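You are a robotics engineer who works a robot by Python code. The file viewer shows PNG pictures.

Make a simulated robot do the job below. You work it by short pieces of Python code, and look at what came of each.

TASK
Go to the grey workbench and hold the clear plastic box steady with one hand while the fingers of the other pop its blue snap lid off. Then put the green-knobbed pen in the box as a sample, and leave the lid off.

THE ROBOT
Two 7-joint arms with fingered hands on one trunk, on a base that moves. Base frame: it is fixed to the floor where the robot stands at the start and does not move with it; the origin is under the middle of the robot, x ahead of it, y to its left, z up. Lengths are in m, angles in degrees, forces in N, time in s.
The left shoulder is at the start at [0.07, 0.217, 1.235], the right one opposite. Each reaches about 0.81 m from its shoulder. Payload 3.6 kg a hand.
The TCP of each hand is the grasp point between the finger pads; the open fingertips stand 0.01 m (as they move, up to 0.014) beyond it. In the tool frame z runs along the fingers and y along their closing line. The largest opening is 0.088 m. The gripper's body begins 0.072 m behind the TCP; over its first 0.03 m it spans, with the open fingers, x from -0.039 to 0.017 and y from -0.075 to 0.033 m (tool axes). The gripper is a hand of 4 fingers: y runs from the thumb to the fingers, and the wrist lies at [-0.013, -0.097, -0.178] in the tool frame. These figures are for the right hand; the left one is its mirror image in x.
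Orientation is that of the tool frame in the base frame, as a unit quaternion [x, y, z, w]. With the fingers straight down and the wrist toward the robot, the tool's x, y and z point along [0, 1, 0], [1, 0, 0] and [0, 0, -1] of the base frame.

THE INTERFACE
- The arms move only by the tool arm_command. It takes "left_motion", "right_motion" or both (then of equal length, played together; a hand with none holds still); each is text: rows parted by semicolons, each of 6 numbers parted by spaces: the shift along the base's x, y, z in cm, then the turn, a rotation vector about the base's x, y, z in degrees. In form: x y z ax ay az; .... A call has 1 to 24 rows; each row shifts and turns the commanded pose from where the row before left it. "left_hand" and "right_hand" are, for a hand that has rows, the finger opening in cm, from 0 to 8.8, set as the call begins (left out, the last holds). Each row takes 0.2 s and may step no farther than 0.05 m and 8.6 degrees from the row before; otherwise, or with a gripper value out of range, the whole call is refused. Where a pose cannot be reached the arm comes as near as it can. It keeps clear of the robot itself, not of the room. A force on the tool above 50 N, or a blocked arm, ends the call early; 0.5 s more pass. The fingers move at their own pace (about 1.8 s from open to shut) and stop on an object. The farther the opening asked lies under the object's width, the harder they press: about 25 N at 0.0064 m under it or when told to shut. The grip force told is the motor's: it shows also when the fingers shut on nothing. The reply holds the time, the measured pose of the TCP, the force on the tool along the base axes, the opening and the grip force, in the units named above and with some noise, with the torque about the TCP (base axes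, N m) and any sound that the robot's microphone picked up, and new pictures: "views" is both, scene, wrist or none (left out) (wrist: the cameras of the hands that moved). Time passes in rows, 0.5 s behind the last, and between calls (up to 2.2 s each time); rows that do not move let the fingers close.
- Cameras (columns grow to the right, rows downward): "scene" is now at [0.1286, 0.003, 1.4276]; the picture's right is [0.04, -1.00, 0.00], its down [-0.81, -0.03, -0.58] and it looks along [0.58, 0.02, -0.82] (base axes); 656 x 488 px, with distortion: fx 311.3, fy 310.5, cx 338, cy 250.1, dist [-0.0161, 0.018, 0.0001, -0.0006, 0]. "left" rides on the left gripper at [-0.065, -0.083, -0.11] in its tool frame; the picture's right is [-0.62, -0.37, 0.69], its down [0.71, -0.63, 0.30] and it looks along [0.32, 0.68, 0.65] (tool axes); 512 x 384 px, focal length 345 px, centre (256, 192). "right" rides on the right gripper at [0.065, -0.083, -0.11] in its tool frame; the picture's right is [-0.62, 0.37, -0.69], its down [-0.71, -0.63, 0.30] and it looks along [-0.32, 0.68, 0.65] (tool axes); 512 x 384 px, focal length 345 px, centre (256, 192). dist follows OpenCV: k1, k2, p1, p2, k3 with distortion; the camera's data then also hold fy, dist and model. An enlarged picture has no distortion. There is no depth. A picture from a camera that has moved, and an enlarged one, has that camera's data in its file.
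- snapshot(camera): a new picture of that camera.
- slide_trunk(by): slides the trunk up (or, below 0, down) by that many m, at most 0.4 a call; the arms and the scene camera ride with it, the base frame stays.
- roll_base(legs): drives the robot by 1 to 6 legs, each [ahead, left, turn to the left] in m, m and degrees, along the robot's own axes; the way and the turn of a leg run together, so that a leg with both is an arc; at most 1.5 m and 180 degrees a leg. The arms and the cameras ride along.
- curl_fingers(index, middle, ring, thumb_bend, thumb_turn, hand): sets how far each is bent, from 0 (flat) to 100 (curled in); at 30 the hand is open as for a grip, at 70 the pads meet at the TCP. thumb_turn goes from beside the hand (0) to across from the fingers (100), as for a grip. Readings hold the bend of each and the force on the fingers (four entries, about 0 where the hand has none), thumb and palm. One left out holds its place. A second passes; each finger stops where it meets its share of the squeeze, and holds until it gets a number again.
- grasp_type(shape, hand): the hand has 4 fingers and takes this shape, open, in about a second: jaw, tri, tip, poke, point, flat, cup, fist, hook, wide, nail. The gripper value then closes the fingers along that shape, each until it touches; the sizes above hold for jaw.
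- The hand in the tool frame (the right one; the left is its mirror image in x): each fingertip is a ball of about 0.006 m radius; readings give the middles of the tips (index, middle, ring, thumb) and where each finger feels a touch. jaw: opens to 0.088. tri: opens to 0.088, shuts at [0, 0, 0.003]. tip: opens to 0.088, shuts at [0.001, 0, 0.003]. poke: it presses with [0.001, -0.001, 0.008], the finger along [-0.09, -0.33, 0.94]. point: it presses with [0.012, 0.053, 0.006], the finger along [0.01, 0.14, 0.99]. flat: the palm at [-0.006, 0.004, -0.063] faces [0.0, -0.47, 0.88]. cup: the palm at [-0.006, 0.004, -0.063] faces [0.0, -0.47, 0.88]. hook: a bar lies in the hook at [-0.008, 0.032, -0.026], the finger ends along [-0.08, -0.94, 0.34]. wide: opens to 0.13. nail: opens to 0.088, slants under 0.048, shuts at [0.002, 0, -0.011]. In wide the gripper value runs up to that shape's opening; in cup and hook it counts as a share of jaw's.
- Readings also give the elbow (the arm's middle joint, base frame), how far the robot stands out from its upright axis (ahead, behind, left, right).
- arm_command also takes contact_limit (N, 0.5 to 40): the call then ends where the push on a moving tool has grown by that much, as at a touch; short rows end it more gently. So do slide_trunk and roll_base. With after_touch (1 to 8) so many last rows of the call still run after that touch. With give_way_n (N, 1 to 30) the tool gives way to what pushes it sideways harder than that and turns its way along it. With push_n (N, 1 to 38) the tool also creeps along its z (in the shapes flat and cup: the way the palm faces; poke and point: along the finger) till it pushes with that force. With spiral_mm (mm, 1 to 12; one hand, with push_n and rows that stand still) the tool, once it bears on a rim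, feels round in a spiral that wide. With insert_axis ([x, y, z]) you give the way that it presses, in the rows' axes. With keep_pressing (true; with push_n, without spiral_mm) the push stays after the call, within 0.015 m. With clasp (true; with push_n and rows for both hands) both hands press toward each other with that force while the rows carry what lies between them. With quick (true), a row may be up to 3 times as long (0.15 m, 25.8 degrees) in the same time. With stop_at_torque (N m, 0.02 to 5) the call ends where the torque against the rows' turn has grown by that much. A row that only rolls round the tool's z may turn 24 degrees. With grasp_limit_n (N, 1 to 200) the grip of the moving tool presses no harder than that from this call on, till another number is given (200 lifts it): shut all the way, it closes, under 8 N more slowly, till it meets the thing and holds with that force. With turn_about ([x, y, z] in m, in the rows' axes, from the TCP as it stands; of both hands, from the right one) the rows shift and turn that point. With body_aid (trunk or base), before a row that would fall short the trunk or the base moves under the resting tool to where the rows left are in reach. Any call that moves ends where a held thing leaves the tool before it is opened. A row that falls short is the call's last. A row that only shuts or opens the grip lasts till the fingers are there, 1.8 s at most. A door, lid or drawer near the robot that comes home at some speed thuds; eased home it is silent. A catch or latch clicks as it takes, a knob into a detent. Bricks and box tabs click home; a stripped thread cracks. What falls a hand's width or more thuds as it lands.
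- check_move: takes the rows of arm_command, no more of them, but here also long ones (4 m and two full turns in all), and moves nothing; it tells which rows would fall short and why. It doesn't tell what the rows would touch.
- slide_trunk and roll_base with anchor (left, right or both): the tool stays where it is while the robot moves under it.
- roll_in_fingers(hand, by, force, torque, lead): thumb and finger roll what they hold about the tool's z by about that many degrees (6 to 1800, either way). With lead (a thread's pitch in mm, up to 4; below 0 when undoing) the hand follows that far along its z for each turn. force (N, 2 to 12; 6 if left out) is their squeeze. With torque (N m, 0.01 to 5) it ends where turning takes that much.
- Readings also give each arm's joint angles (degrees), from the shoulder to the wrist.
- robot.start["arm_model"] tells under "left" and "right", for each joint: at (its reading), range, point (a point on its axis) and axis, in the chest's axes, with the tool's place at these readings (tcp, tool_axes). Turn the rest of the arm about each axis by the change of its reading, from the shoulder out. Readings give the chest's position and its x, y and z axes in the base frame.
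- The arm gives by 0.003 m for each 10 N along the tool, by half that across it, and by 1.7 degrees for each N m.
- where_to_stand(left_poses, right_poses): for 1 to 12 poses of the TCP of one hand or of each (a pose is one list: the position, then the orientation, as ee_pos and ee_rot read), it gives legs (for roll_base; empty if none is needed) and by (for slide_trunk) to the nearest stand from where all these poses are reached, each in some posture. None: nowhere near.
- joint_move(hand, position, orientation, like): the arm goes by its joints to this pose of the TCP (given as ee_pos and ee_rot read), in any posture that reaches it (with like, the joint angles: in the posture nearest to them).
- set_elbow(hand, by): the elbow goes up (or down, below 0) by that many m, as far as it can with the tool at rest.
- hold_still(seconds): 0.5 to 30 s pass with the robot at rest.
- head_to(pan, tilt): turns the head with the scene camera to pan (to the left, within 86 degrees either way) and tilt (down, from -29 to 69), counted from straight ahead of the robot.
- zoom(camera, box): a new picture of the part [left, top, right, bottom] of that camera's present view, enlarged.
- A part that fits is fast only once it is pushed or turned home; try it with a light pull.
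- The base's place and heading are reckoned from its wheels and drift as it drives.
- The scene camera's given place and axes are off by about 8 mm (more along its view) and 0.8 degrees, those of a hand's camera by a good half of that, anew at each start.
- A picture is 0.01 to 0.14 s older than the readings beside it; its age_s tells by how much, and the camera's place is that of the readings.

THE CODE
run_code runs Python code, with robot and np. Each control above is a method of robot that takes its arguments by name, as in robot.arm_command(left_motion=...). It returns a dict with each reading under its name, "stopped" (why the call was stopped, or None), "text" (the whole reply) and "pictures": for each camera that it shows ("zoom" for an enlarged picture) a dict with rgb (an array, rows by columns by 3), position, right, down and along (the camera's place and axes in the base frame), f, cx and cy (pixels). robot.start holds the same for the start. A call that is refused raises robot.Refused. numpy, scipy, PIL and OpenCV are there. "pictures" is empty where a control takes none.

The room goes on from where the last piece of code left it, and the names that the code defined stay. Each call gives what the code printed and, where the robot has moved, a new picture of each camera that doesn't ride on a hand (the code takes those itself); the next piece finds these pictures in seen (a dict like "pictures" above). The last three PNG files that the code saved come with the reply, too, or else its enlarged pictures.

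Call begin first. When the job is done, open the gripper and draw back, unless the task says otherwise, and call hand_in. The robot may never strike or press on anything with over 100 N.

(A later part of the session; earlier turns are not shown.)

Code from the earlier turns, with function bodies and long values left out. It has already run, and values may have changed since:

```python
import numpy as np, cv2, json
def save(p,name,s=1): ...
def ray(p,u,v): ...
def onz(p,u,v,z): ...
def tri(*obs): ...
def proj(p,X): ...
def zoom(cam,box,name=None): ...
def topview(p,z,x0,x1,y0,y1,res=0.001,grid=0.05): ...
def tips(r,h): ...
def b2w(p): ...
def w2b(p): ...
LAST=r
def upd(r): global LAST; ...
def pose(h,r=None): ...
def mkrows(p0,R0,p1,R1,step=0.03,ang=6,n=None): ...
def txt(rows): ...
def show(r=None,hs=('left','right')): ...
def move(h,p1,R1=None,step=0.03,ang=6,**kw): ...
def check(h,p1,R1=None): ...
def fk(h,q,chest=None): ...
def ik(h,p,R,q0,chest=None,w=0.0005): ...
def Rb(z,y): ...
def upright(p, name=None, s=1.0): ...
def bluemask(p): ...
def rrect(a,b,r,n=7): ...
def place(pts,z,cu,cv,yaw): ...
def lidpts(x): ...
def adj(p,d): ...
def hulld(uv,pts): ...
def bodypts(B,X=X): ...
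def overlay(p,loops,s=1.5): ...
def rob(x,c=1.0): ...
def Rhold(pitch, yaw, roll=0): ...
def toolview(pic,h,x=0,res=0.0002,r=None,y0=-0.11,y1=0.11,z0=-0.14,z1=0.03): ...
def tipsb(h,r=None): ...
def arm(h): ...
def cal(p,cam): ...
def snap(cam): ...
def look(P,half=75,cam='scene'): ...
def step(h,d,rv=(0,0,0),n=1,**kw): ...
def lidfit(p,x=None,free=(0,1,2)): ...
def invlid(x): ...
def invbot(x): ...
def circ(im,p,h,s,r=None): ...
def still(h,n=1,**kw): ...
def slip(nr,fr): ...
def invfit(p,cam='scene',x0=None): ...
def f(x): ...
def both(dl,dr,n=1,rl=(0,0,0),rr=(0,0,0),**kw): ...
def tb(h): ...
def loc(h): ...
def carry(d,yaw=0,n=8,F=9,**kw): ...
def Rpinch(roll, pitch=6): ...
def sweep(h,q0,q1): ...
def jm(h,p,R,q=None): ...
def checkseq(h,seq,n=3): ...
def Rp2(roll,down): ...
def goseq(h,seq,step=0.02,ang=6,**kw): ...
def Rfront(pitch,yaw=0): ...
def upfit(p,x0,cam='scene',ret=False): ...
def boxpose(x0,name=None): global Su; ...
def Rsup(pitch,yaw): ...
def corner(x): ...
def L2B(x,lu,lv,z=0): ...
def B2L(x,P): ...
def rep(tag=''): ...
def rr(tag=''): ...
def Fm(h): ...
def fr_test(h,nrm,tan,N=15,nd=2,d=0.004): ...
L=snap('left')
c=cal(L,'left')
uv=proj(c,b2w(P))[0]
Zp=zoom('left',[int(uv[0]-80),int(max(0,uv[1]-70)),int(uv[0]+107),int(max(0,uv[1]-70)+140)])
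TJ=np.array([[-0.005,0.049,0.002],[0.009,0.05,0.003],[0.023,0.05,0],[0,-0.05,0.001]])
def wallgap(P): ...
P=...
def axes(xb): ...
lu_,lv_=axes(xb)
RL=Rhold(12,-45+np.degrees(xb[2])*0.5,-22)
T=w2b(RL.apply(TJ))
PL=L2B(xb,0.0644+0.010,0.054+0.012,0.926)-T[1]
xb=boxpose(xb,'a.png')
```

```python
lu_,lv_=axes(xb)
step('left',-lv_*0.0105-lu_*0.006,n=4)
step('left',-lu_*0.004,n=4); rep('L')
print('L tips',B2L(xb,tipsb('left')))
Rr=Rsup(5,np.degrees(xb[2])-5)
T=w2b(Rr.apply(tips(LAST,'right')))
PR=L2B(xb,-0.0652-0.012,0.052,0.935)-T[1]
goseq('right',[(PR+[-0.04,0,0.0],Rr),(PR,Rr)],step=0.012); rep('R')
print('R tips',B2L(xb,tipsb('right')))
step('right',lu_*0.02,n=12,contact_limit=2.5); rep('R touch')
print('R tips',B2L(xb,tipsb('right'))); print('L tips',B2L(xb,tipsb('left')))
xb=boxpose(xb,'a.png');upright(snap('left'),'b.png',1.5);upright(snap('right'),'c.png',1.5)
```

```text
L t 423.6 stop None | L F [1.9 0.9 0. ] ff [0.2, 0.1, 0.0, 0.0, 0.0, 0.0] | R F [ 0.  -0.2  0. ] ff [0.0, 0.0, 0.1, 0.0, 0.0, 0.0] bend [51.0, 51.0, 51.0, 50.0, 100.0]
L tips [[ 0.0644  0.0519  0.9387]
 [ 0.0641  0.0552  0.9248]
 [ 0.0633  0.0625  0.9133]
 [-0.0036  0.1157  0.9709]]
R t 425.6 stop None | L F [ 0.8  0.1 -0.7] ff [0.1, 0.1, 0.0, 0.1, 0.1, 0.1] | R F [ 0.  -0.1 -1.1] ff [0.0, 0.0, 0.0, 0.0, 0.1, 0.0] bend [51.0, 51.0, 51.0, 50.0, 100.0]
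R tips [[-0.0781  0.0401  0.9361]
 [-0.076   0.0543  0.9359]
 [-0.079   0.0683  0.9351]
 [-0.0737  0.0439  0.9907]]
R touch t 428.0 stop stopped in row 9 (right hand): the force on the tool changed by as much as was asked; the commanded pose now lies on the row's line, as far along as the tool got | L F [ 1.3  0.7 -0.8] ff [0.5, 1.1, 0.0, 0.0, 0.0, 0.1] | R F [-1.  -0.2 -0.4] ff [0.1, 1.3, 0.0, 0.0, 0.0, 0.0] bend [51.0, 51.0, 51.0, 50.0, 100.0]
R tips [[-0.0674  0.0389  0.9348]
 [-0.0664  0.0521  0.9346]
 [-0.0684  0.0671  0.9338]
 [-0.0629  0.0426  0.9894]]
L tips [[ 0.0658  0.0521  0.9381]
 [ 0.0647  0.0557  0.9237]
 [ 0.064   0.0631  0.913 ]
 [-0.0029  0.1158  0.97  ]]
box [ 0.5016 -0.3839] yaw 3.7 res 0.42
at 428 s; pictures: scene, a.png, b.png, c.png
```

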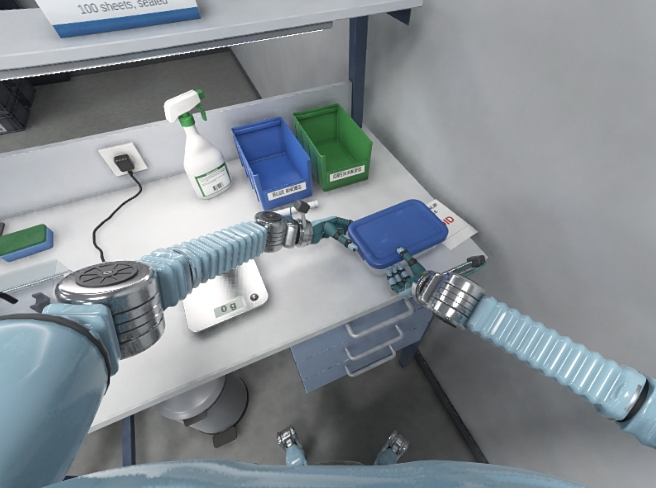

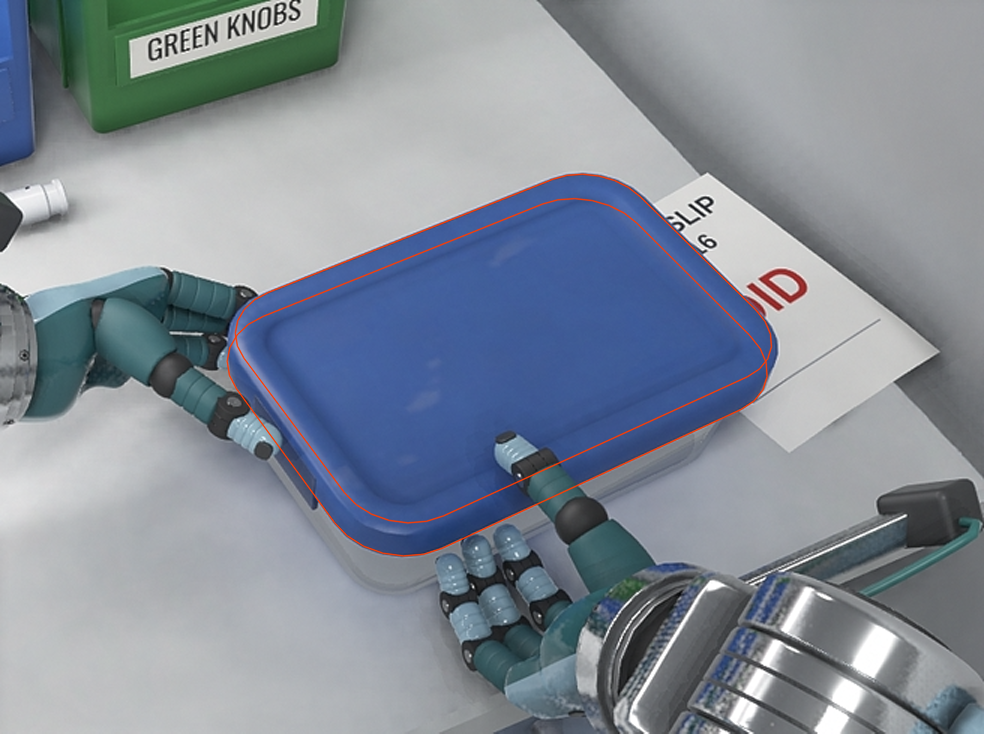

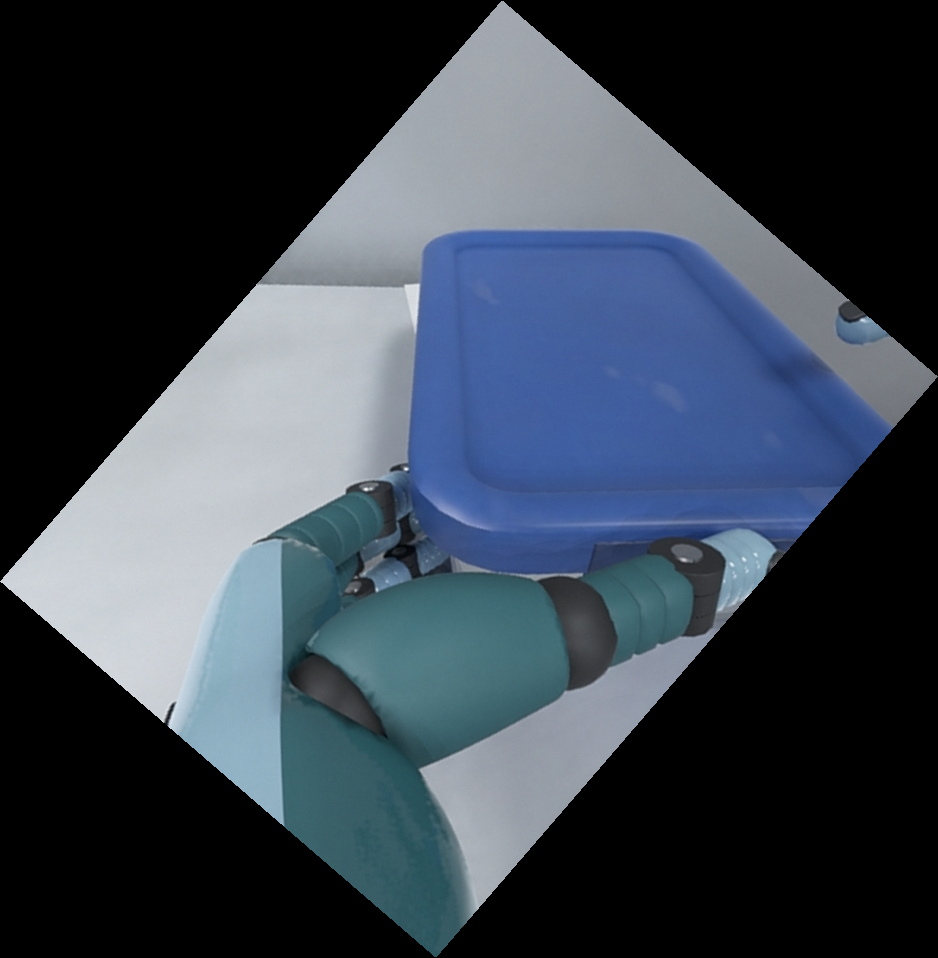

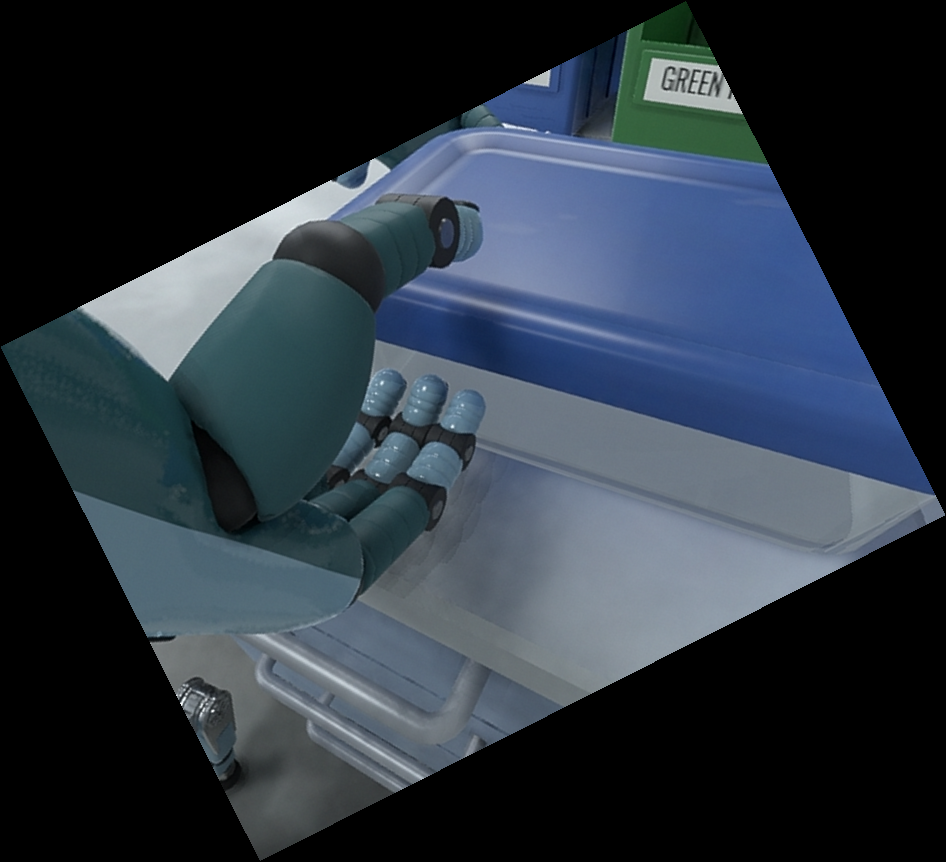

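```python
lu_,lv_=axes(xb)
dz=np.array([0,0,-0.0007])
tot=0
for i in range(4):
    both(-lu_*0.002+dz,lu_*0.002+dz); rep('clamp'); tot+=1
    if -w2b(LAST['right_wrist_force'])[0]>11: break
print(B2L(xb,tipsb('right'))[:3],B2L(xb,tipsb('left'))[:3])
step('right',[0,0,-0.004]); rep('down')
still('right',2); rep('wait')
step('right',[0,0,-0.004]); rep('down')
still('right',2); rep('wait')
print(B2L(xb,tipsb('right'))[:3],B2L(xb,tipsb('left'))[:3])
xb2=boxpose(xb,'a.png');upright(snap('left'),'b.png',1.5);upright(snap('right'),'c.png',1.5)
both(lu_*0.002*(tot-0.5),-lu_*0.002*(tot-0.5)+[0,0,0.003],n=3); rep('eased')
```

```text
clamp t 428.7 stop None | L F [ 2.5 -0.5  0.4] ff [0.3, 1.8, 0.3, 0.1, 0.0, 0.0] | R F [-2.5  0.4  1.3] ff [0.1, 2.4, 0.1, 0.0, 0.0, 0.0] bend [51.0, 51.0, 51.0, 50.0, 100.0]
clamp t 429.4 stop None | L F [5.3 0.5 1.3] ff [0.5, 3.7, 0.5, 0.0, 0.0, 0.0] | R F [-6.2 -0.5  1.4] ff [0.1, 5.4, 0.1, 0.0, 0.0, 0.1] bend [51.0, 52.0, 51.0, 50.0, 100.0]
clamp t 430.1 stop None | L F [ 8.6 -0.3  1.1] ff [2.2, 4.9, 0.7, 0.1, 0.0, 0.0] | R F [-6.9 -0.7  0.5] ff [0.0, 7.4, 0.1, 0.0, 0.0, 0.0] bend [51.0, 53.0, 51.0, 50.0, 100.0]
clamp t 430.8 stop None | L F [ 9.9 -1.   2. ] ff [3.2, 6.1, 0.8, 0.0, 0.0, 0.0] | R F [-10.9  -1.    2.1] ff [0.0, 11.0, 0.1, 0.1, 0.0, 0.1] bend [51.0, 52.0, 51.0, 50.0, 100.0]
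[[-0.0652  0.0404  0.93  ]
 [-0.0642  0.0538  0.9299]
 [-0.0659  0.0686  0.929 ]] [[0.0664 0.0532 0.935 ]
 [0.0653 0.0573 0.922 ]
 [0.0655 0.0651 0.911 ]]
down t 431.5 stop None | L F [13.4  0.8  1.3] ff [6.5, 4.9, 0.3, 0.0, 0.0, 0.0] | R F [-10.8  -0.3   1.8] ff [0.0, 11.3, 0.0, 0.0, 0.1, 0.0] bend [51.0, 51.0, 51.0, 50.0, 100.0]
wait t 432.4 stop None | L F [10.7  0.6  1.3] ff [4.7, 6.1, 0.1, 0.0, 0.0, 0.0] | R F [-10.2  -2.    1.1] ff [0.0, 10.6, 0.1, 0.0, 0.0, 0.0] bend [51.0, 50.0, 51.0, 50.0, 100.0]
down t 433.1 stop None | L F [9.6 1.5 1. ] ff [3.0, 6.3, 0.4, 0.0, 0.0, 0.0] | R F [-9.6 -1.2  1.5] ff [0.1, 9.1, 0.0, 0.1, 0.0, 0.0] bend [51.0, 51.0, 51.0, 50.0, 100.0]
wait t 433.6 stop None | L F [11.   1.   1.4] ff [2.9, 6.7, 0.3, 0.0, 0.1, 0.0] | R F [-10.2  -0.7   2.4] ff [0.1, 9.9, 0.0, 0.1, 0.1, 0.1] bend [51.0, 51.0, 51.0, 50.0, 100.0]
[[-0.0647  0.0406  0.9229]
 [-0.0638  0.0542  0.9229]
 [-0.0653  0.0688  0.9219]] [[0.0664 0.0549 0.9378]
 [0.0652 0.0589 0.9243]
 [0.065  0.0669 0.9127]]
box [ 0.5042 -0.3823] yaw 5.0 res 0.49
eased t 434.7 stop None | L F [3.6 0.2 0.5] ff [1.1, 2.8, 0.0, 0.0, 0.0, 0.0] | R F [-2.8 -1.1  0.7] ff [0.0, 3.5, 0.0, 0.0, 0.1, 0.1] bend [51.0, 48.0, 51.0, 50.0, 100.0]
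at 435 s; pictures: scene, a.png, b.png, c.png
```

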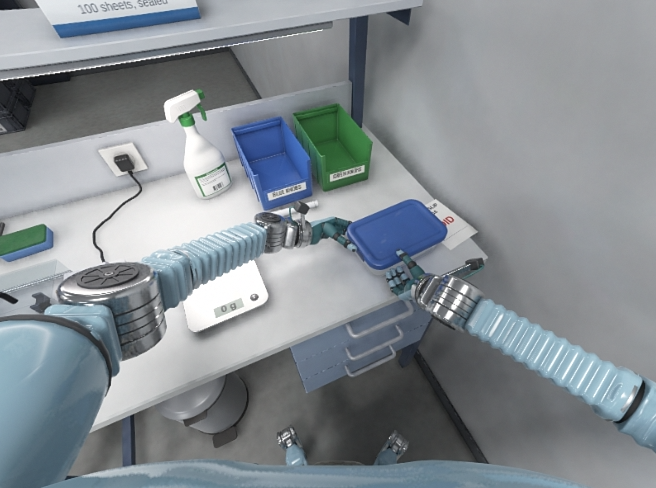

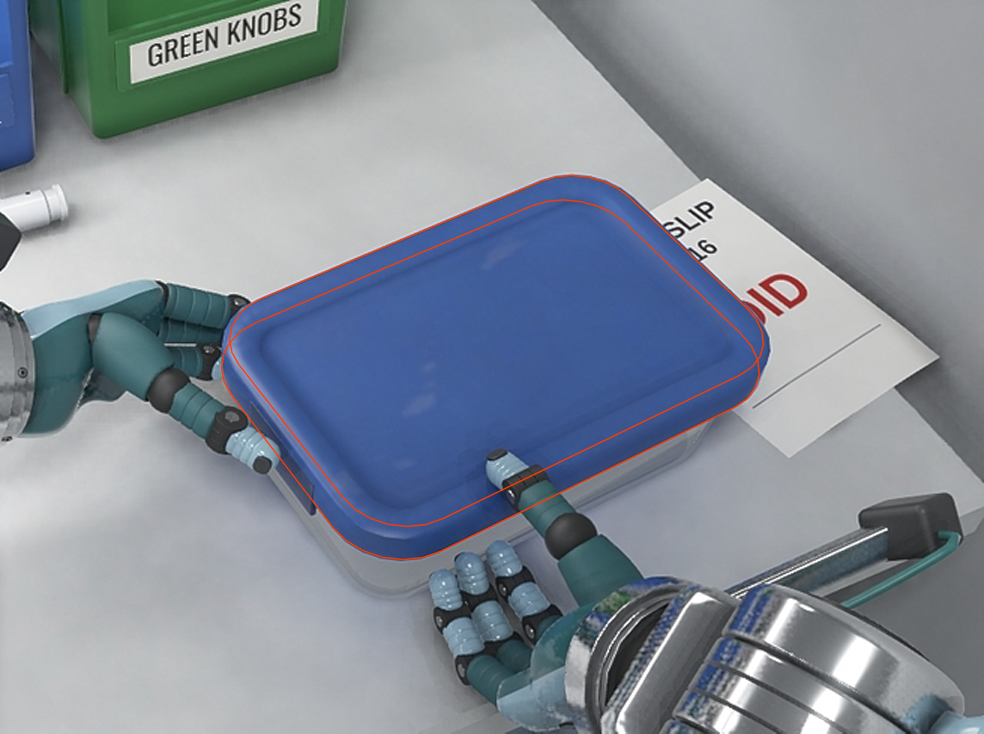

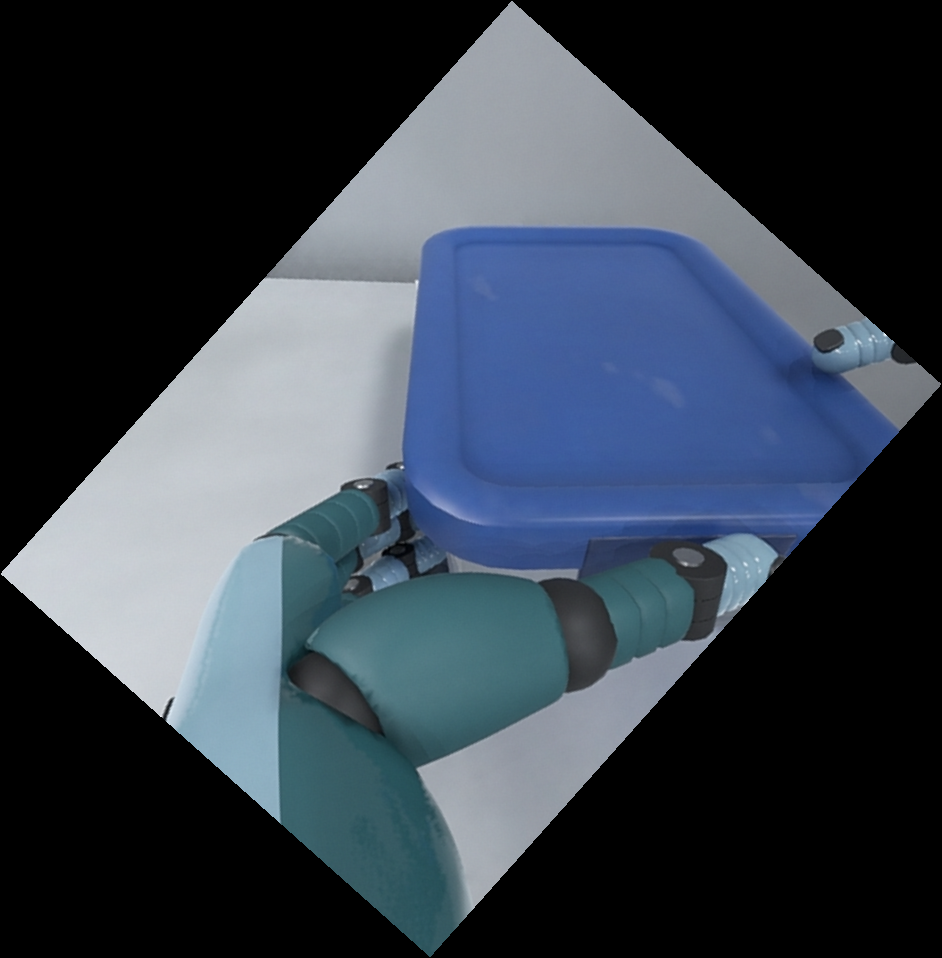

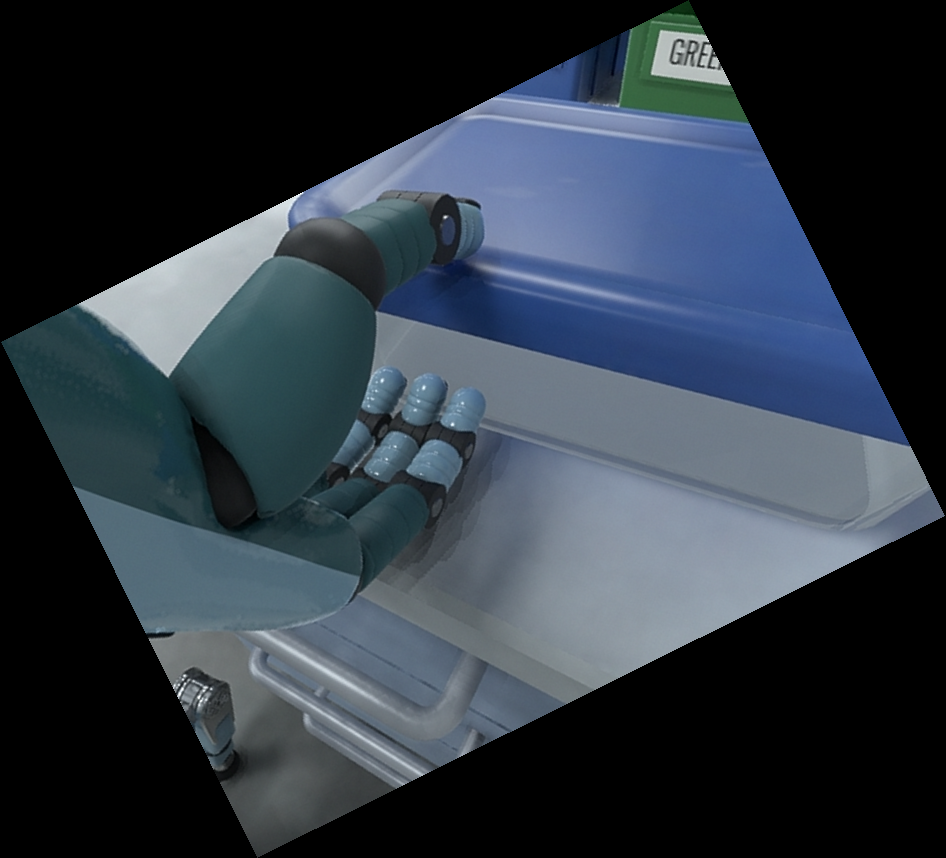

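```python
step('right',-lu_*0.035+[0,0,0.012],n=5)
step('left',lu_*0.002+[0,0,0.005],n=2)
still('right',1,right_hand=8.0); still('right',2)
xb=boxpose(xb); lu_,lv_=axes(xb)
print(LAST['right_fingertips'])
Rr=Rsup(30,np.degrees(xb[2])-4)
T=w2b(Rr.apply(tips(LAST,'right')))
PR=L2B(xb,-0.0652-0.012,0.053,0.932)-T[1]
print(B2L(xb,PR+T)); print(checkseq('right',[(PR+[-0.02,0,0.0],Rr),(PR,Rr)]))
goseq('right',[(PR+[-0.02,0,0.004],Rr),(PR,Rr)],step=0.012); rep('R')
print('R tips',B2L(xb,tipsb('right'))); print('L tips',B2L(xb,tipsb('left')))
xb=boxpose(xb,'a.png');upright(snap('right'),'c.png',1.5)
```

```text
box [ 0.499  -0.3827] yaw 5.3 res 0.51
[[0.0051, 0.0462, 0.0029], [-0.0091, 0.0458, 0.0034], [-0.0228, 0.0453, -0.0001], [-0.0001, -0.0473, 0.0023]]
[[-0.0788  0.0389  0.9319]
 [-0.0772  0.053   0.932 ]
 [-0.079   0.0669  0.9342]
 [-0.0323  0.0408  1.0132]]
every row is in reach
right fingertips at the last pose, as now bent (base frame): [[0.526, -0.146, 0.932], [0.519, -0.134, 0.932], [0.511, -0.122, 0.933], [0.564, -0.122, 1.013]]
R t 440.4 stop None | L F [ 0.1 -0.5 -0.3] ff [0.0, 0.0, 0.0, 0.0, 0.0, 0.0] | R F [ 0.6  0.7 -0.5] ff [0.1, 0.1, 0.1, 0.1, 0.0, 0.0] bend [33.0, 33.0, 34.0, 34.0, 98.0]
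R tips [[-0.0783  0.0392  0.9316]
 [-0.0768  0.0533  0.9316]
 [-0.0787  0.0672  0.9337]
 [-0.0322  0.042   1.013 ]]
L tips [[0.0724 0.0466 0.9395]
 [0.0692 0.0532 0.9243]
 [0.07   0.0597 0.9142]
 [0.0045 0.1149 0.9723]]
box [ 0.4987 -0.3827] yaw 5.2 res 0.48
at 440 s; pictures: scene, a.png, c.png
```

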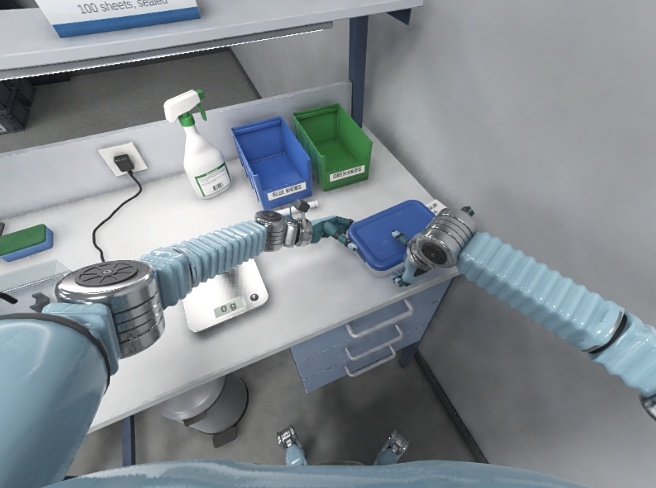

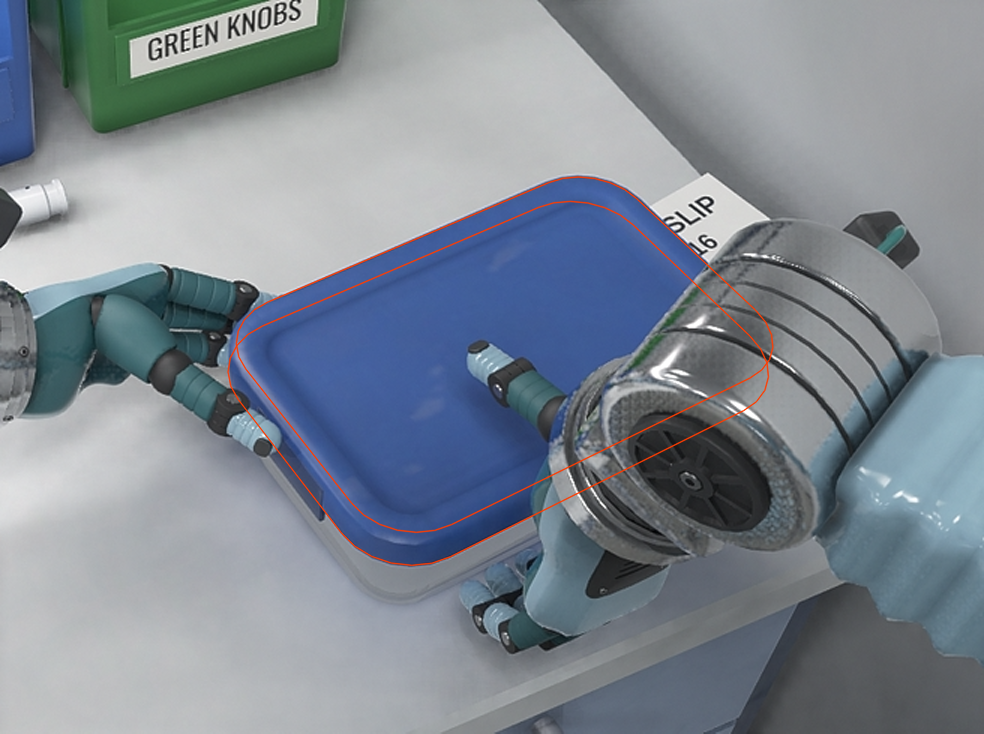

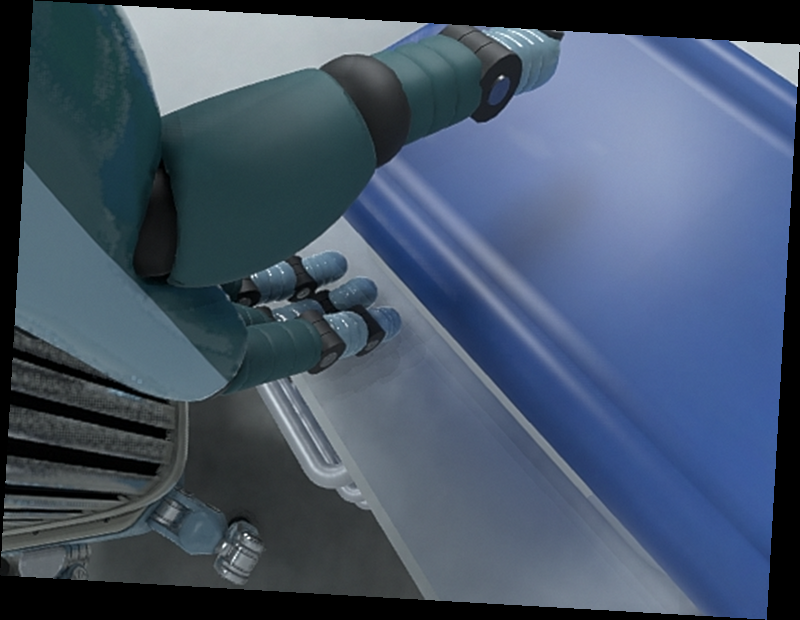

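```python
xb0=xb.copy()
step('left',-lu_*0.004,n=3); rep('L')
step('right',lu_*0.02,n=12,contact_limit=2.5); rep('R touch')
def clamp(N,maxn=8,d=0.002):
    k=0
    for i in range(maxn):
        f=-w2b(LAST['right_wrist_force'])@lu_
        if f>N: break
        both(-lu_*d,lu_*d); k+=1; rep('clamp')
    return k
tot=clamp(10.5,5)
print(LAST['right_fingertips'],LAST.get('right_touch'))
print(LAST['left_fingertips'],LAST.get('left_touch'))
for h in ('right','left'):
    for k in range(2):
        step(h,[0,0,-0.003]); rep(h+' down'); print('    ',tb(h))
    still(h,2); rep('wait')
print(LAST['right_fingertips'],LAST.get('right_touch'))
print(LAST['left_fingertips'],LAST.get('left_touch'))
print(B2L(xb,tipsb('right'))[:3],B2L(xb,tipsb('left'))[:3])
upright(snap('left'),'b.png',1.5);upright(snap('right'),'c.png',1.5)
both(lu_*0.002*(tot-0.5)+[0,0,0.002],-lu_*0.002*(tot-0.5)+[0,0,0.002],n=3); rep('eased')
```

```text
L t 441.2 stop None | L F [0.  0.5 0.7] ff [0.0, 0.4, 0.0, 0.1, 0.0, 0.1] | R F [ 1.  -0.2  0.4] ff [0.0, 0.0, 0.1, 0.0, 0.0, 0.0] bend [33.0, 33.0, 34.0, 34.0, 98.0]
R touch t 444.4 stop stopped in row 12 (right hand): the force on the tool changed by as much as was asked; the commanded pose now lies on the row's line, as far along as the tool got | L F [ 1.6  0.7 -0.5] ff [0.8, 1.1, 0.1, 0.0, 0.0, 0.0] | R F [-2.1 -0.8  0.6] ff [0.6, 1.2, 0.0, 0.1, 0.0, 0.0] bend [33.0, 33.0, 34.0, 34.0, 98.0]
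clamp t 445.0 stop None | L F [3.4 1.1 0.1] ff [0.7, 2.3, 0.2, 0.0, 0.0, 0.1] | R F [-4.2  0.2  0.9] ff [0.7, 2.9, 0.0, 0.0, 0.0, 0.0] bend [33.0, 33.0, 34.0, 34.0, 98.0]
clamp t 445.7 stop None | L F [ 5.8 -0.  -0.8] ff [3.1, 2.7, 0.2, 0.0, 0.2, 0.0] | R F [-6.6  0.   0.4] ff [1.0, 4.9, 0.2, 0.0, 0.1, 0.0] bend [34.0, 33.0, 34.0, 34.0, 98.0]
clamp t 446.4 stop None | L F [ 8.2  0.9 -0.5] ff [3.7, 4.1, 0.5, 0.0, 0.1, 0.1] | R F [-8.6 -0.3  1.3] ff [1.6, 6.7, 0.3, 0.0, 0.1, 0.0] bend [33.0, 32.0, 33.0, 34.0, 98.0]
clamp t 447.1 stop None | L F [ 9.9  0.4 -0.6] ff [4.1, 5.6, 0.7, 0.0, 0.0, 0.0] | R F [-10.5  -0.7   1. ] ff [2.6, 7.7, 0.3, 0.0, 0.0, 0.0] bend [33.0, 32.0, 33.0, 34.0, 98.0]
[[0.0051, 0.0462, 0.0029], [-0.0089, 0.0484, 0.0031], [-0.0232, 0.0464, -0.0001], [-0.0001, -0.0473, 0.0023]] [[0.0047, 0.0442, 0.0069], [-0.0104, 0.0486, 0.0071], [-0.0231, 0.0441, 0.0041], None]
[[-0.0056, 0.0503, 0.0016], [0.0089, 0.0515, 0.0036], [0.0229, 0.051, -0.0006], [0.0002, -0.0496, 0.0012]] [[-0.0048, 0.0465, 0.0049], [0.009, 0.0491, 0.0059], [0.0223, 0.047, 0.004], None]
right down t 447.8 stop None | L F [10.4  0.7 -0.1] ff [3.8, 6.3, 0.5, 0.0, 0.0, 0.1] | R F [-12.1  -1.    2.3] ff [1.4, 10.0, 0.1, 0.0, 0.1, 0.0] bend [35.0, 34.0, 33.0, 34.0, 98.0]
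     [ 0.4568 -0.3449  0.9698]
right down t 448.5 stop None | L F [10.9  1.4 -0.5] ff [3.1, 7.2, 0.9, 0.0, 0.0, 0.1] | R F [-11.   -0.7   1. ] ff [2.8, 8.8, 0.0, 0.0, 0.1, 0.0] bend [33.0, 34.0, 33.0, 34.0, 98.0]
     [ 0.4572 -0.3449  0.9694]
wait t 449.4 stop None | L F [10.8  1.3  0.3] ff [1.5, 8.1, 1.0, 0.0, 0.0, 0.0] | R F [-10.8  -1.3   2.5] ff [0.5, 10.3, 0.0, 0.0, 0.0, 0.0] bend [33.0, 34.0, 33.0, 34.0, 98.0]
left down t 450.2 stop None | L F [10.1  2.   1.8] ff [0.6, 9.2, 0.7, 0.0, 0.0, 0.0] | R F [-9.3 -2.2  2.2] ff [0.4, 9.6, 0.0, 0.0, 0.1, 0.0] bend [33.0, 33.0, 33.0, 34.0, 98.0]
     [ 0.5273 -0.2942  0.9528]
left down t 450.9 stop None | L F [11.4  2.7  3.8] ff [0.2, 10.3, 0.7, 0.1, 0.0, 0.0] | R F [-10.   -1.7   2.3] ff [0.3, 9.6, 0.1, 0.1, 0.0, 0.1] bend [34.0, 33.0, 33.0, 34.0, 98.0]
     [ 0.5275 -0.2953  0.9516]
wait t 451.8 stop None | L F [11.9  1.3  3. ] ff [1.3, 10.1, 0.0, 0.1, 0.1, 0.0] | R F [-11.3  -0.7   1.9] ff [0.4, 9.8, 0.0, 0.0, 0.1, 0.0] bend [33.0, 33.0, 33.0, 34.0, 98.0]
[[0.0049, 0.0456, 0.0024], [-0.0086, 0.048, 0.0038], [-0.0232, 0.0464, -0.0001], [-0.0001, -0.0473, 0.0023]] [[0.0047, 0.0431, 0.0084], [-0.0123, 0.0465, 0.0088], None, None]
[[-0.0052, 0.0503, 0.0025], [0.0088, 0.0497, 0.0036], [0.0237, 0.0508, 0.0001], [0.0003, -0.0508, 0.0017]] [[-0.0044, 0.0475, 0.0051], [0.0093, 0.0466, 0.0056], None, None]
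[[-0.0595  0.038   0.9264]
 [-0.0587  0.0515  0.9235]
 [-0.0603  0.0662  0.9268]] [[0.0701 0.049  0.9377]
 [0.0675 0.0543 0.9249]
 [0.0692 0.0619 0.9117]]
eased t 452.9 stop None | L F [5.5 0.7 1.8] ff [0.0, 5.3, 0.1, 0.0, 0.0, 0.0] | R F [-5.6 -1.5 -0.5] ff [0.0, 5.3, 0.1, 0.1, 0.0, 0.1] bend [34.0, 35.0, 33.0, 34.0, 98.0]
at 453 s; pictures: scene, b.png, c.png
```

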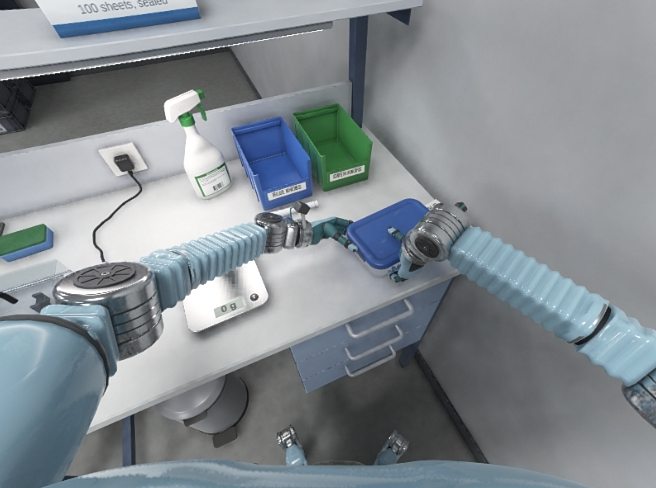

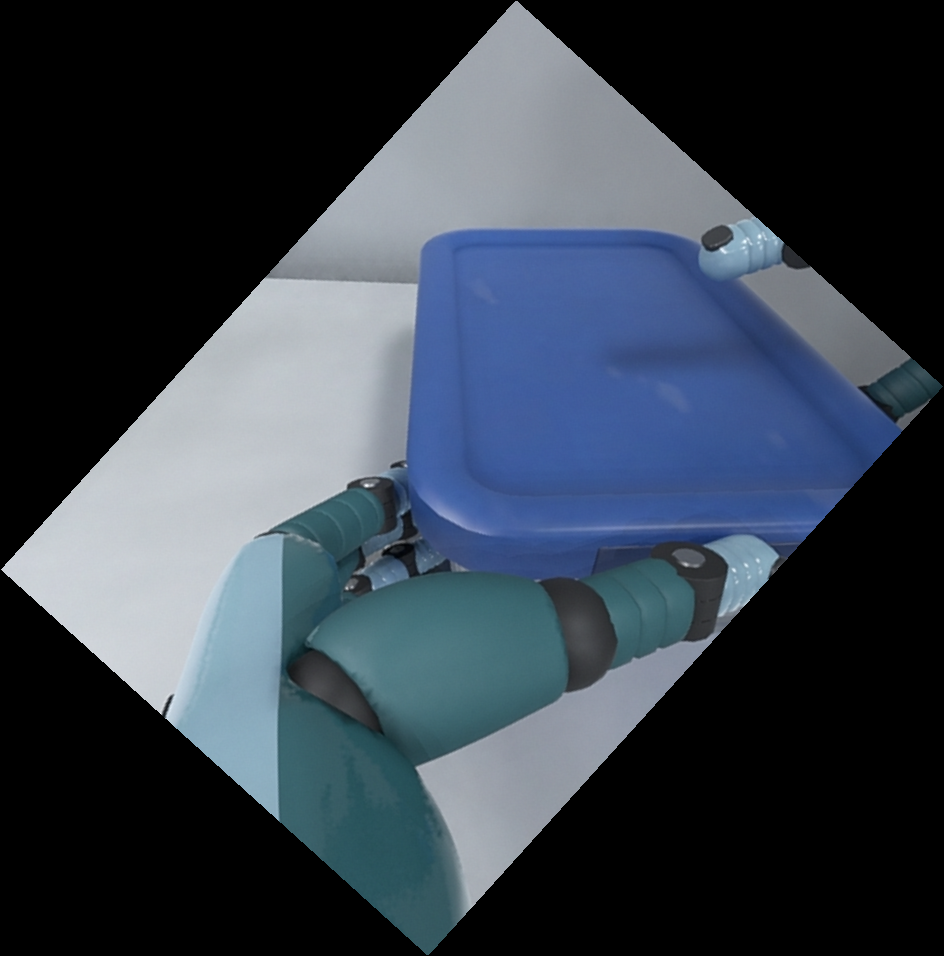

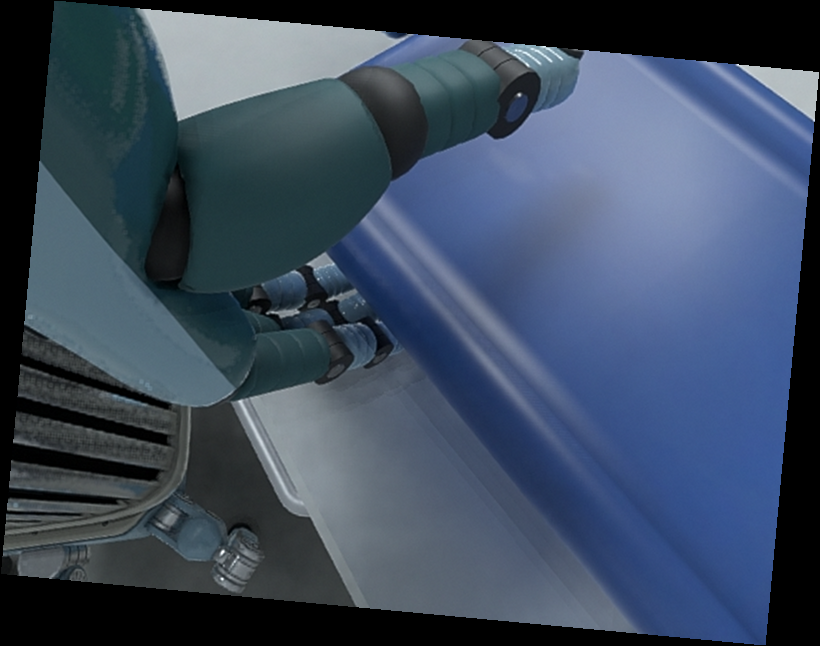

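```python
both(lu_*0.002,-lu_*0.005,n=2); rep('free')
zr=tipsb('right')[:3,2].mean(); zl=tipsb('left')[0,2]
both([0,0,0.9435-zl],np.array([0,0,0.943-zr])-lu_*0.001,n=3); rep('up')
xb=boxpose(xb); lu_,lv_=axes(xb)
print(B2L(xb,tipsb('right'))[:3],B2L(xb,tipsb('left'))[:3])
tot=clamp(10.5,6)
for k in range(4):
    step('right',np.array([0,0,-0.006])+lu_*0.0005); rep('R down'); print('    ',tb('right'),LAST['right_fingertips'][1])
still('right',2); rep('wait'); still('right',2); rep('wait')
for k in range(2):
    step('left',np.array([0,0,-0.005])); rep('L down'); print('    ',tb('left'),LAST['left_fingertips'][1])
still('right',2); rep('wait'); still('right',2); rep('wait')
print(B2L(xb,tipsb('right'))[:3],B2L(xb,tipsb('left'))[:3])
both(lu_*0.002*(tot)+[0,0,0.003],-lu_*0.002*(tot+1)+[0,0,0.003],n=3); rep('eased')
```

```text
free t 453.8 stop None | L F [1.5 0.4 1.3] ff [0.0, 1.2, 0.0, 0.0, 0.1, 0.1] | R F [-1.4 -0.7 -0.4] ff [0.1, 1.1, 0.1, 0.1, 0.2, 0.1] bend [34.0, 36.0, 33.0, 34.0, 98.0]
up t 454.8 stop None | L F [ 1.  -0.7 -0.1] ff [0.4, 0.0, 0.0, 0.0, 0.0, 0.0] | R F [ 0.1 -0.6 -0.3] ff [0.0, 0.0, 0.0, 0.1, 0.1, 0.0] bend [34.0, 34.0, 33.0, 34.0, 98.0]
box [ 0.5003 -0.382 ] yaw 6.9 res 0.42
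[[-0.0663  0.0384  0.9422]
 [-0.0662  0.0534  0.9413]
 [-0.0673  0.0671  0.9427]] [[0.067  0.0464 0.9445]
 [0.0659 0.0509 0.9294]
 [0.0685 0.058  0.9178]]
clamp t 455.4 stop None | L F [ 1.3  0.6 -1.6] ff [1.5, 0.2, 0.1, 0.0, 0.1, 0.0] | R F [-1.3 -0.7 -0.3] ff [0.5, 1.0, 0.1, 0.0, 0.1, 0.0] bend [34.0, 33.0, 33.0, 34.0, 98.0]
clamp t 456.1 stop None | L F [2.6 0.4 0.1] ff [0.6, 1.9, 0.0, 0.1, 0.0, 0.1] | R F [-2.6 -0.1  0.1] ff [0.3, 2.3, 0.1, 0.0, 0.1, 0.0] bend [34.0, 33.0, 33.0, 34.0, 98.0]
clamp t 456.8 stop None | L F [ 4.7  0.2 -0.5] ff [3.4, 1.6, 0.0, 0.1, 0.0, 0.0] | R F [-5.7 -0.9  0.8] ff [0.3, 4.3, 0.5, 0.0, 0.0, 0.0] bend [34.0, 33.0, 33.0, 34.0, 98.0]
clamp t 457.5 stop None | L F [ 7.2  0.7 -0.6] ff [4.8, 3.2, 0.0, 0.1, 0.0, 0.1] | R F [-7.9 -1.1  1.4] ff [0.9, 6.4, 0.7, 0.0, 0.0, 0.1] bend [33.0, 33.0, 33.0, 34.0, 98.0]
clamp t 458.2 stop None | L F [10.3  1.  -1.5] ff [5.6, 4.3, 0.0, 0.1, 0.0, 0.0] | R F [-10.6  -2.4   1.1] ff [2.6, 7.3, 0.3, 0.0, 0.1, 0.0] bend [33.0, 33.0, 34.0, 34.0, 98.0]
R down t 458.9 stop None | L F [10.6  1.8 -1.1] ff [4.5, 5.7, 0.1, 0.0, 0.0, 0.1] | R F [-11.1  -1.    3. ] ff [3.1, 7.6, 0.1, 0.0, 0.1, 0.1] bend [34.0, 34.0, 34.0, 34.0, 98.0]
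     [ 0.4537 -0.3447  0.9772] [-0.0089, 0.0457, 0.003]
R down t 459.6 stop None | L F [8.8 1.7 0.3] ff [3.2, 6.5, 0.0, 0.0, 0.0, 0.0] | R F [-9.5 -1.8  3.2] ff [0.1, 9.3, 0.2, 0.0, 0.0, 0.0] bend [32.0, 33.0, 34.0, 34.0, 98.0]
     [ 0.454  -0.3446  0.9719] [-0.0089, 0.0457, 0.003]
R down t 460.3 stop None | L F [8.8 0.9 0.7] ff [2.3, 7.4, 0.0, 0.0, 0.0, 0.0] | R F [-9.5 -1.   3.2] ff [2.4, 6.8, 0.0, 0.1, 0.0, 0.0] bend [33.0, 34.0, 33.0, 34.0, 98.0]
     [ 0.4553 -0.346   0.9652] [-0.0089, 0.0457, 0.003]
R down t 461.0 stop None | L F [8.8 1.5 0.9] ff [1.6, 7.7, 0.1, 0.0, 0.0, 0.0] | R F [-8.4 -3.2  2.1] ff [0.0, 8.7, 0.1, 0.0, 0.0, 0.0] bend [34.0, 34.0, 33.0, 34.0, 98.0]
     [ 0.4559 -0.3446  0.959 ] [-0.0084, 0.0461, 0.0031]
wait t 461.8 stop None | L F [9.3 0.8 0.2] ff [0.7, 8.6, 0.0, 0.0, 0.0, 0.0] | R F [-9.3 -2.2  3.7] ff [0.0, 8.7, 0.0, 0.1, 0.0, 0.1] bend [34.0, 33.0, 33.0, 34.0, 98.0]
wait t 462.7 stop None | L F [ 8.8  0.8 -0.2] ff [0.5, 8.7, 0.1, 0.0, 0.1, 0.1] | R F [-9.6 -1.   2.3] ff [0.0, 8.9, 0.0, 0.0, 0.0, 0.1] bend [34.0, 33.0, 33.0, 34.0, 98.0]
L down t 463.4 stop None | L F [10.4  1.7  1.9] ff [0.3, 9.0, 0.0, 0.0, 0.0, 0.1] | R F [-8.  -1.4  0.1] ff [0.1, 8.2, 0.0, 0.1, 0.0, 0.0] bend [34.0, 33.0, 33.0, 34.0, 98.0]
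     [ 0.5254 -0.2954  0.9536] [0.0074, 0.0499, 0.0027]
L down t 463.9 stop None | L F [9.7 0.7 4.8] ff [2.0, 8.2, 0.0, 0.1, 0.1, 0.0] | R F [-8.8 -0.5  1.1] ff [0.0, 8.9, 0.1, 0.0, 0.0, 0.0] bend [34.0, 33.0, 33.0, 34.0, 98.0]
     [ 0.5259 -0.2941  0.9506] [0.0092, 0.048, 0.0035]
wait t 464.8 stop None | L F [8.5 1.8 4. ] ff [1.8, 7.5, 0.0, 0.0, 0.1, 0.1] | R F [-9.8 -0.8  0.6] ff [0.0, 9.2, 0.1, 0.0, 0.1, 0.1] bend [34.0, 33.0, 33.0, 34.0, 98.0]
wait t 465.6 stop None | L F [7.9 1.3 2.9] ff [1.6, 7.3, 0.1, 0.0, 0.0, 0.0] | R F [-10.2  -1.4   1. ] ff [0.1, 9.7, 0.1, 0.0, 0.0, 0.1] bend [34.0, 34.0, 33.0, 34.0, 98.0]
[[-0.0614  0.0382  0.9166]
 [-0.0593  0.0522  0.9156]
 [-0.0622  0.0672  0.9172]] [[0.0682 0.0471 0.9355]
 [0.0661 0.0522 0.9219]
 [0.0683 0.0597 0.9092]]
eased t 466.7 stop None | L F [ 2.  -0.8  1. ] ff [0.8, 1.4, 0.0, 0.0, 0.0, 0.0] | R F [-2.9 -0.1  0.2] ff [0.0, 2.5, 0.0, 0.0, 0.0, 0.0] bend [34.0, 38.0, 33.0, 34.0, 98.0]
at 467 s; pictures: scene, 695_zoom.png
```

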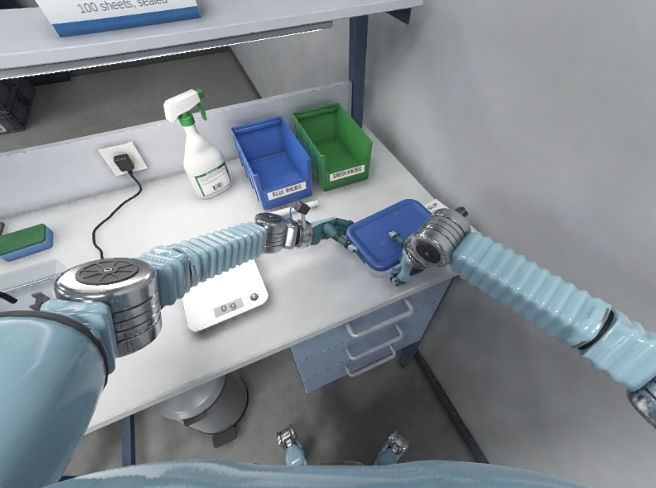

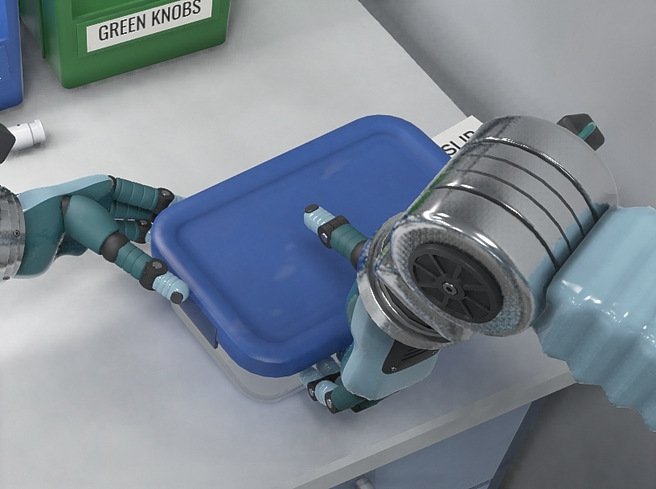

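```python
both(lu_*0.004,-lu_*0.007,n=2); rep('free')
xb=boxpose(xb); lu_,lv_=axes(xb); yb=np.degrees(xb[2])
def Lpose(pitch,yaw,roll,zm,lvt=0.1015,gap=0.0):
    R=Rhold(pitch,yaw+yb,roll); T=w2b(R.apply(TJ))
    Tl=np.c_[T@lu_,T@lv_,T[:,2]]
    off=np.array([0,lvt-Tl[3,1],zm-Tl[1,2]]); Q=Tl+off
    g=wallgap(Q)[:3]; off[0]=0.007+gap-g.min(); Q=Tl+off
    return L2B(xb,*off),R,Q
for pitch,yaw,roll in [(17,-28,2),(17,-32,2),(17,-32,-5),(17,-32,-15),(20,-32,2),(17,-36,2)]:
    P,R,Q=Lpose(pitch,yaw,roll,0.927)
    w=P+w2b(R.apply([0.013,-0.097,-0.178]))
    print(pitch,yaw,roll,'\n',Q.round(4),wallgap(Q)[:3].round(4),'wrist',w.round(3),str(checkseq('left',[(P,R)]))[:50])
show()
```

```text
free t 467.5 stop None | L F [ 0.1  0.  -0.8] ff [0.1, 0.0, 0.1, 0.0, 0.1, 0.0] | R F [-0.5 -0.4 -0.9] ff [0.0, 0.1, 0.0, 0.0, 0.0, 0.0] bend [34.0, 34.0, 33.0, 34.0, 98.0]
box [ 0.5002 -0.3793] yaw 7.5 res 0.52
17 -28 2 
 [[ 0.0667  0.0521  0.9406]
 [ 0.0695  0.0542  0.927 ]
 [ 0.0732  0.0601  0.9145]
 [-0.0188  0.1015  0.9328]] [0.007  0.011  0.0158] wrist [ 0.486 -0.1    0.971] every row is in reach
left fingertips at the last 
17 -32 2 
 [[ 0.0667  0.0463  0.9406]
 [ 0.0697  0.0481  0.927 ]
 [ 0.0738  0.0538  0.9145]
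 [-0.0152  0.1015  0.9328]] [0.007  0.0111 0.0164] wrist [ 0.502 -0.102  0.971] every row is in reach
left fingertips at the last 
17 -32 -5 
 [[ 0.0668  0.0491  0.9407]
 [ 0.0682  0.0519  0.927 ]
 [ 0.0709  0.0584  0.9145]
 [-0.0173  0.1015  0.9445]] [0.007  0.0097 0.0135] wrist [ 0.498 -0.103  0.988] every row is in reach
left fingertips at the last 
17 -32 -15 
 [[ 0.0667  0.0545  0.9405]
 [ 0.0661  0.0585  0.927 ]
 [ 0.0666  0.0662  0.9149]
 [-0.0182  0.1015  0.9606]] [0.007  0.0076 0.0092] wrist [ 0.495 -0.105  1.013] every row is in reach
left fingertips at the last 
20 -32 2 
 [[ 0.0667  0.0459  0.9405]
 [ 0.07    0.0484  0.927 ]
 [ 0.0745  0.0546  0.9149]
 [-0.015   0.1015  0.9329]] [0.007  0.0115 0.017 ] wrist [ 0.501 -0.104  0.98 ] every row is in reach
left fingertips at the last 
17 -36 2 
 [[ 0.0667  0.0407  0.9406]
 [ 0.0698  0.0423  0.927 ]
 [ 0.0743  0.0477  0.9145]
 [-0.0111  0.1015  0.9328]] [0.007  0.0113 0.0169] wrist [ 0.519 -0.104  0.971] every row is in reach
left fingertips at the last 
left tcp_b [ 0.5305 -0.2958  0.95  ] F_b [ 0.1  0.  -0.8] T_b [-0.04 -0.02 -0.01] open 0.0878 grip 0.1 ff [0.1, 0.0, 0.1, 0.0, 0.1, 0.0] bend [30.0, 30.0, 30.0, 29.0, 97.0]
    elbow_b [0.3889 0.1    1.1734] q [62.4, 12.9, -98.1, 37.9, -6.5, 39.0, 170.9]
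right tcp_b [ 0.4417 -0.3466  0.9616] F_b [-0.5 -0.4 -0.9] T_b [ 0.02  0.   -0.01] open 0.0784 grip 0.0 ff [0.0, 0.1, 0.0, 0.0, 0.0, 0.0] bend [34.0, 34.0, 33.0, 34.0, 98.0]
    elbow_b [ 0.0294 -0.4463  1.1456] q [37.0, 44.3, -56.0, 104.7, 44.6, -70.0, -155.9]
    left joints allow a turn about the tool's z of [20.0, 0.0]
    right joints allow a turn about the tool's z of [210.0, -130.0]
at 468 s; pictures: scene, 715_zoom.png
```

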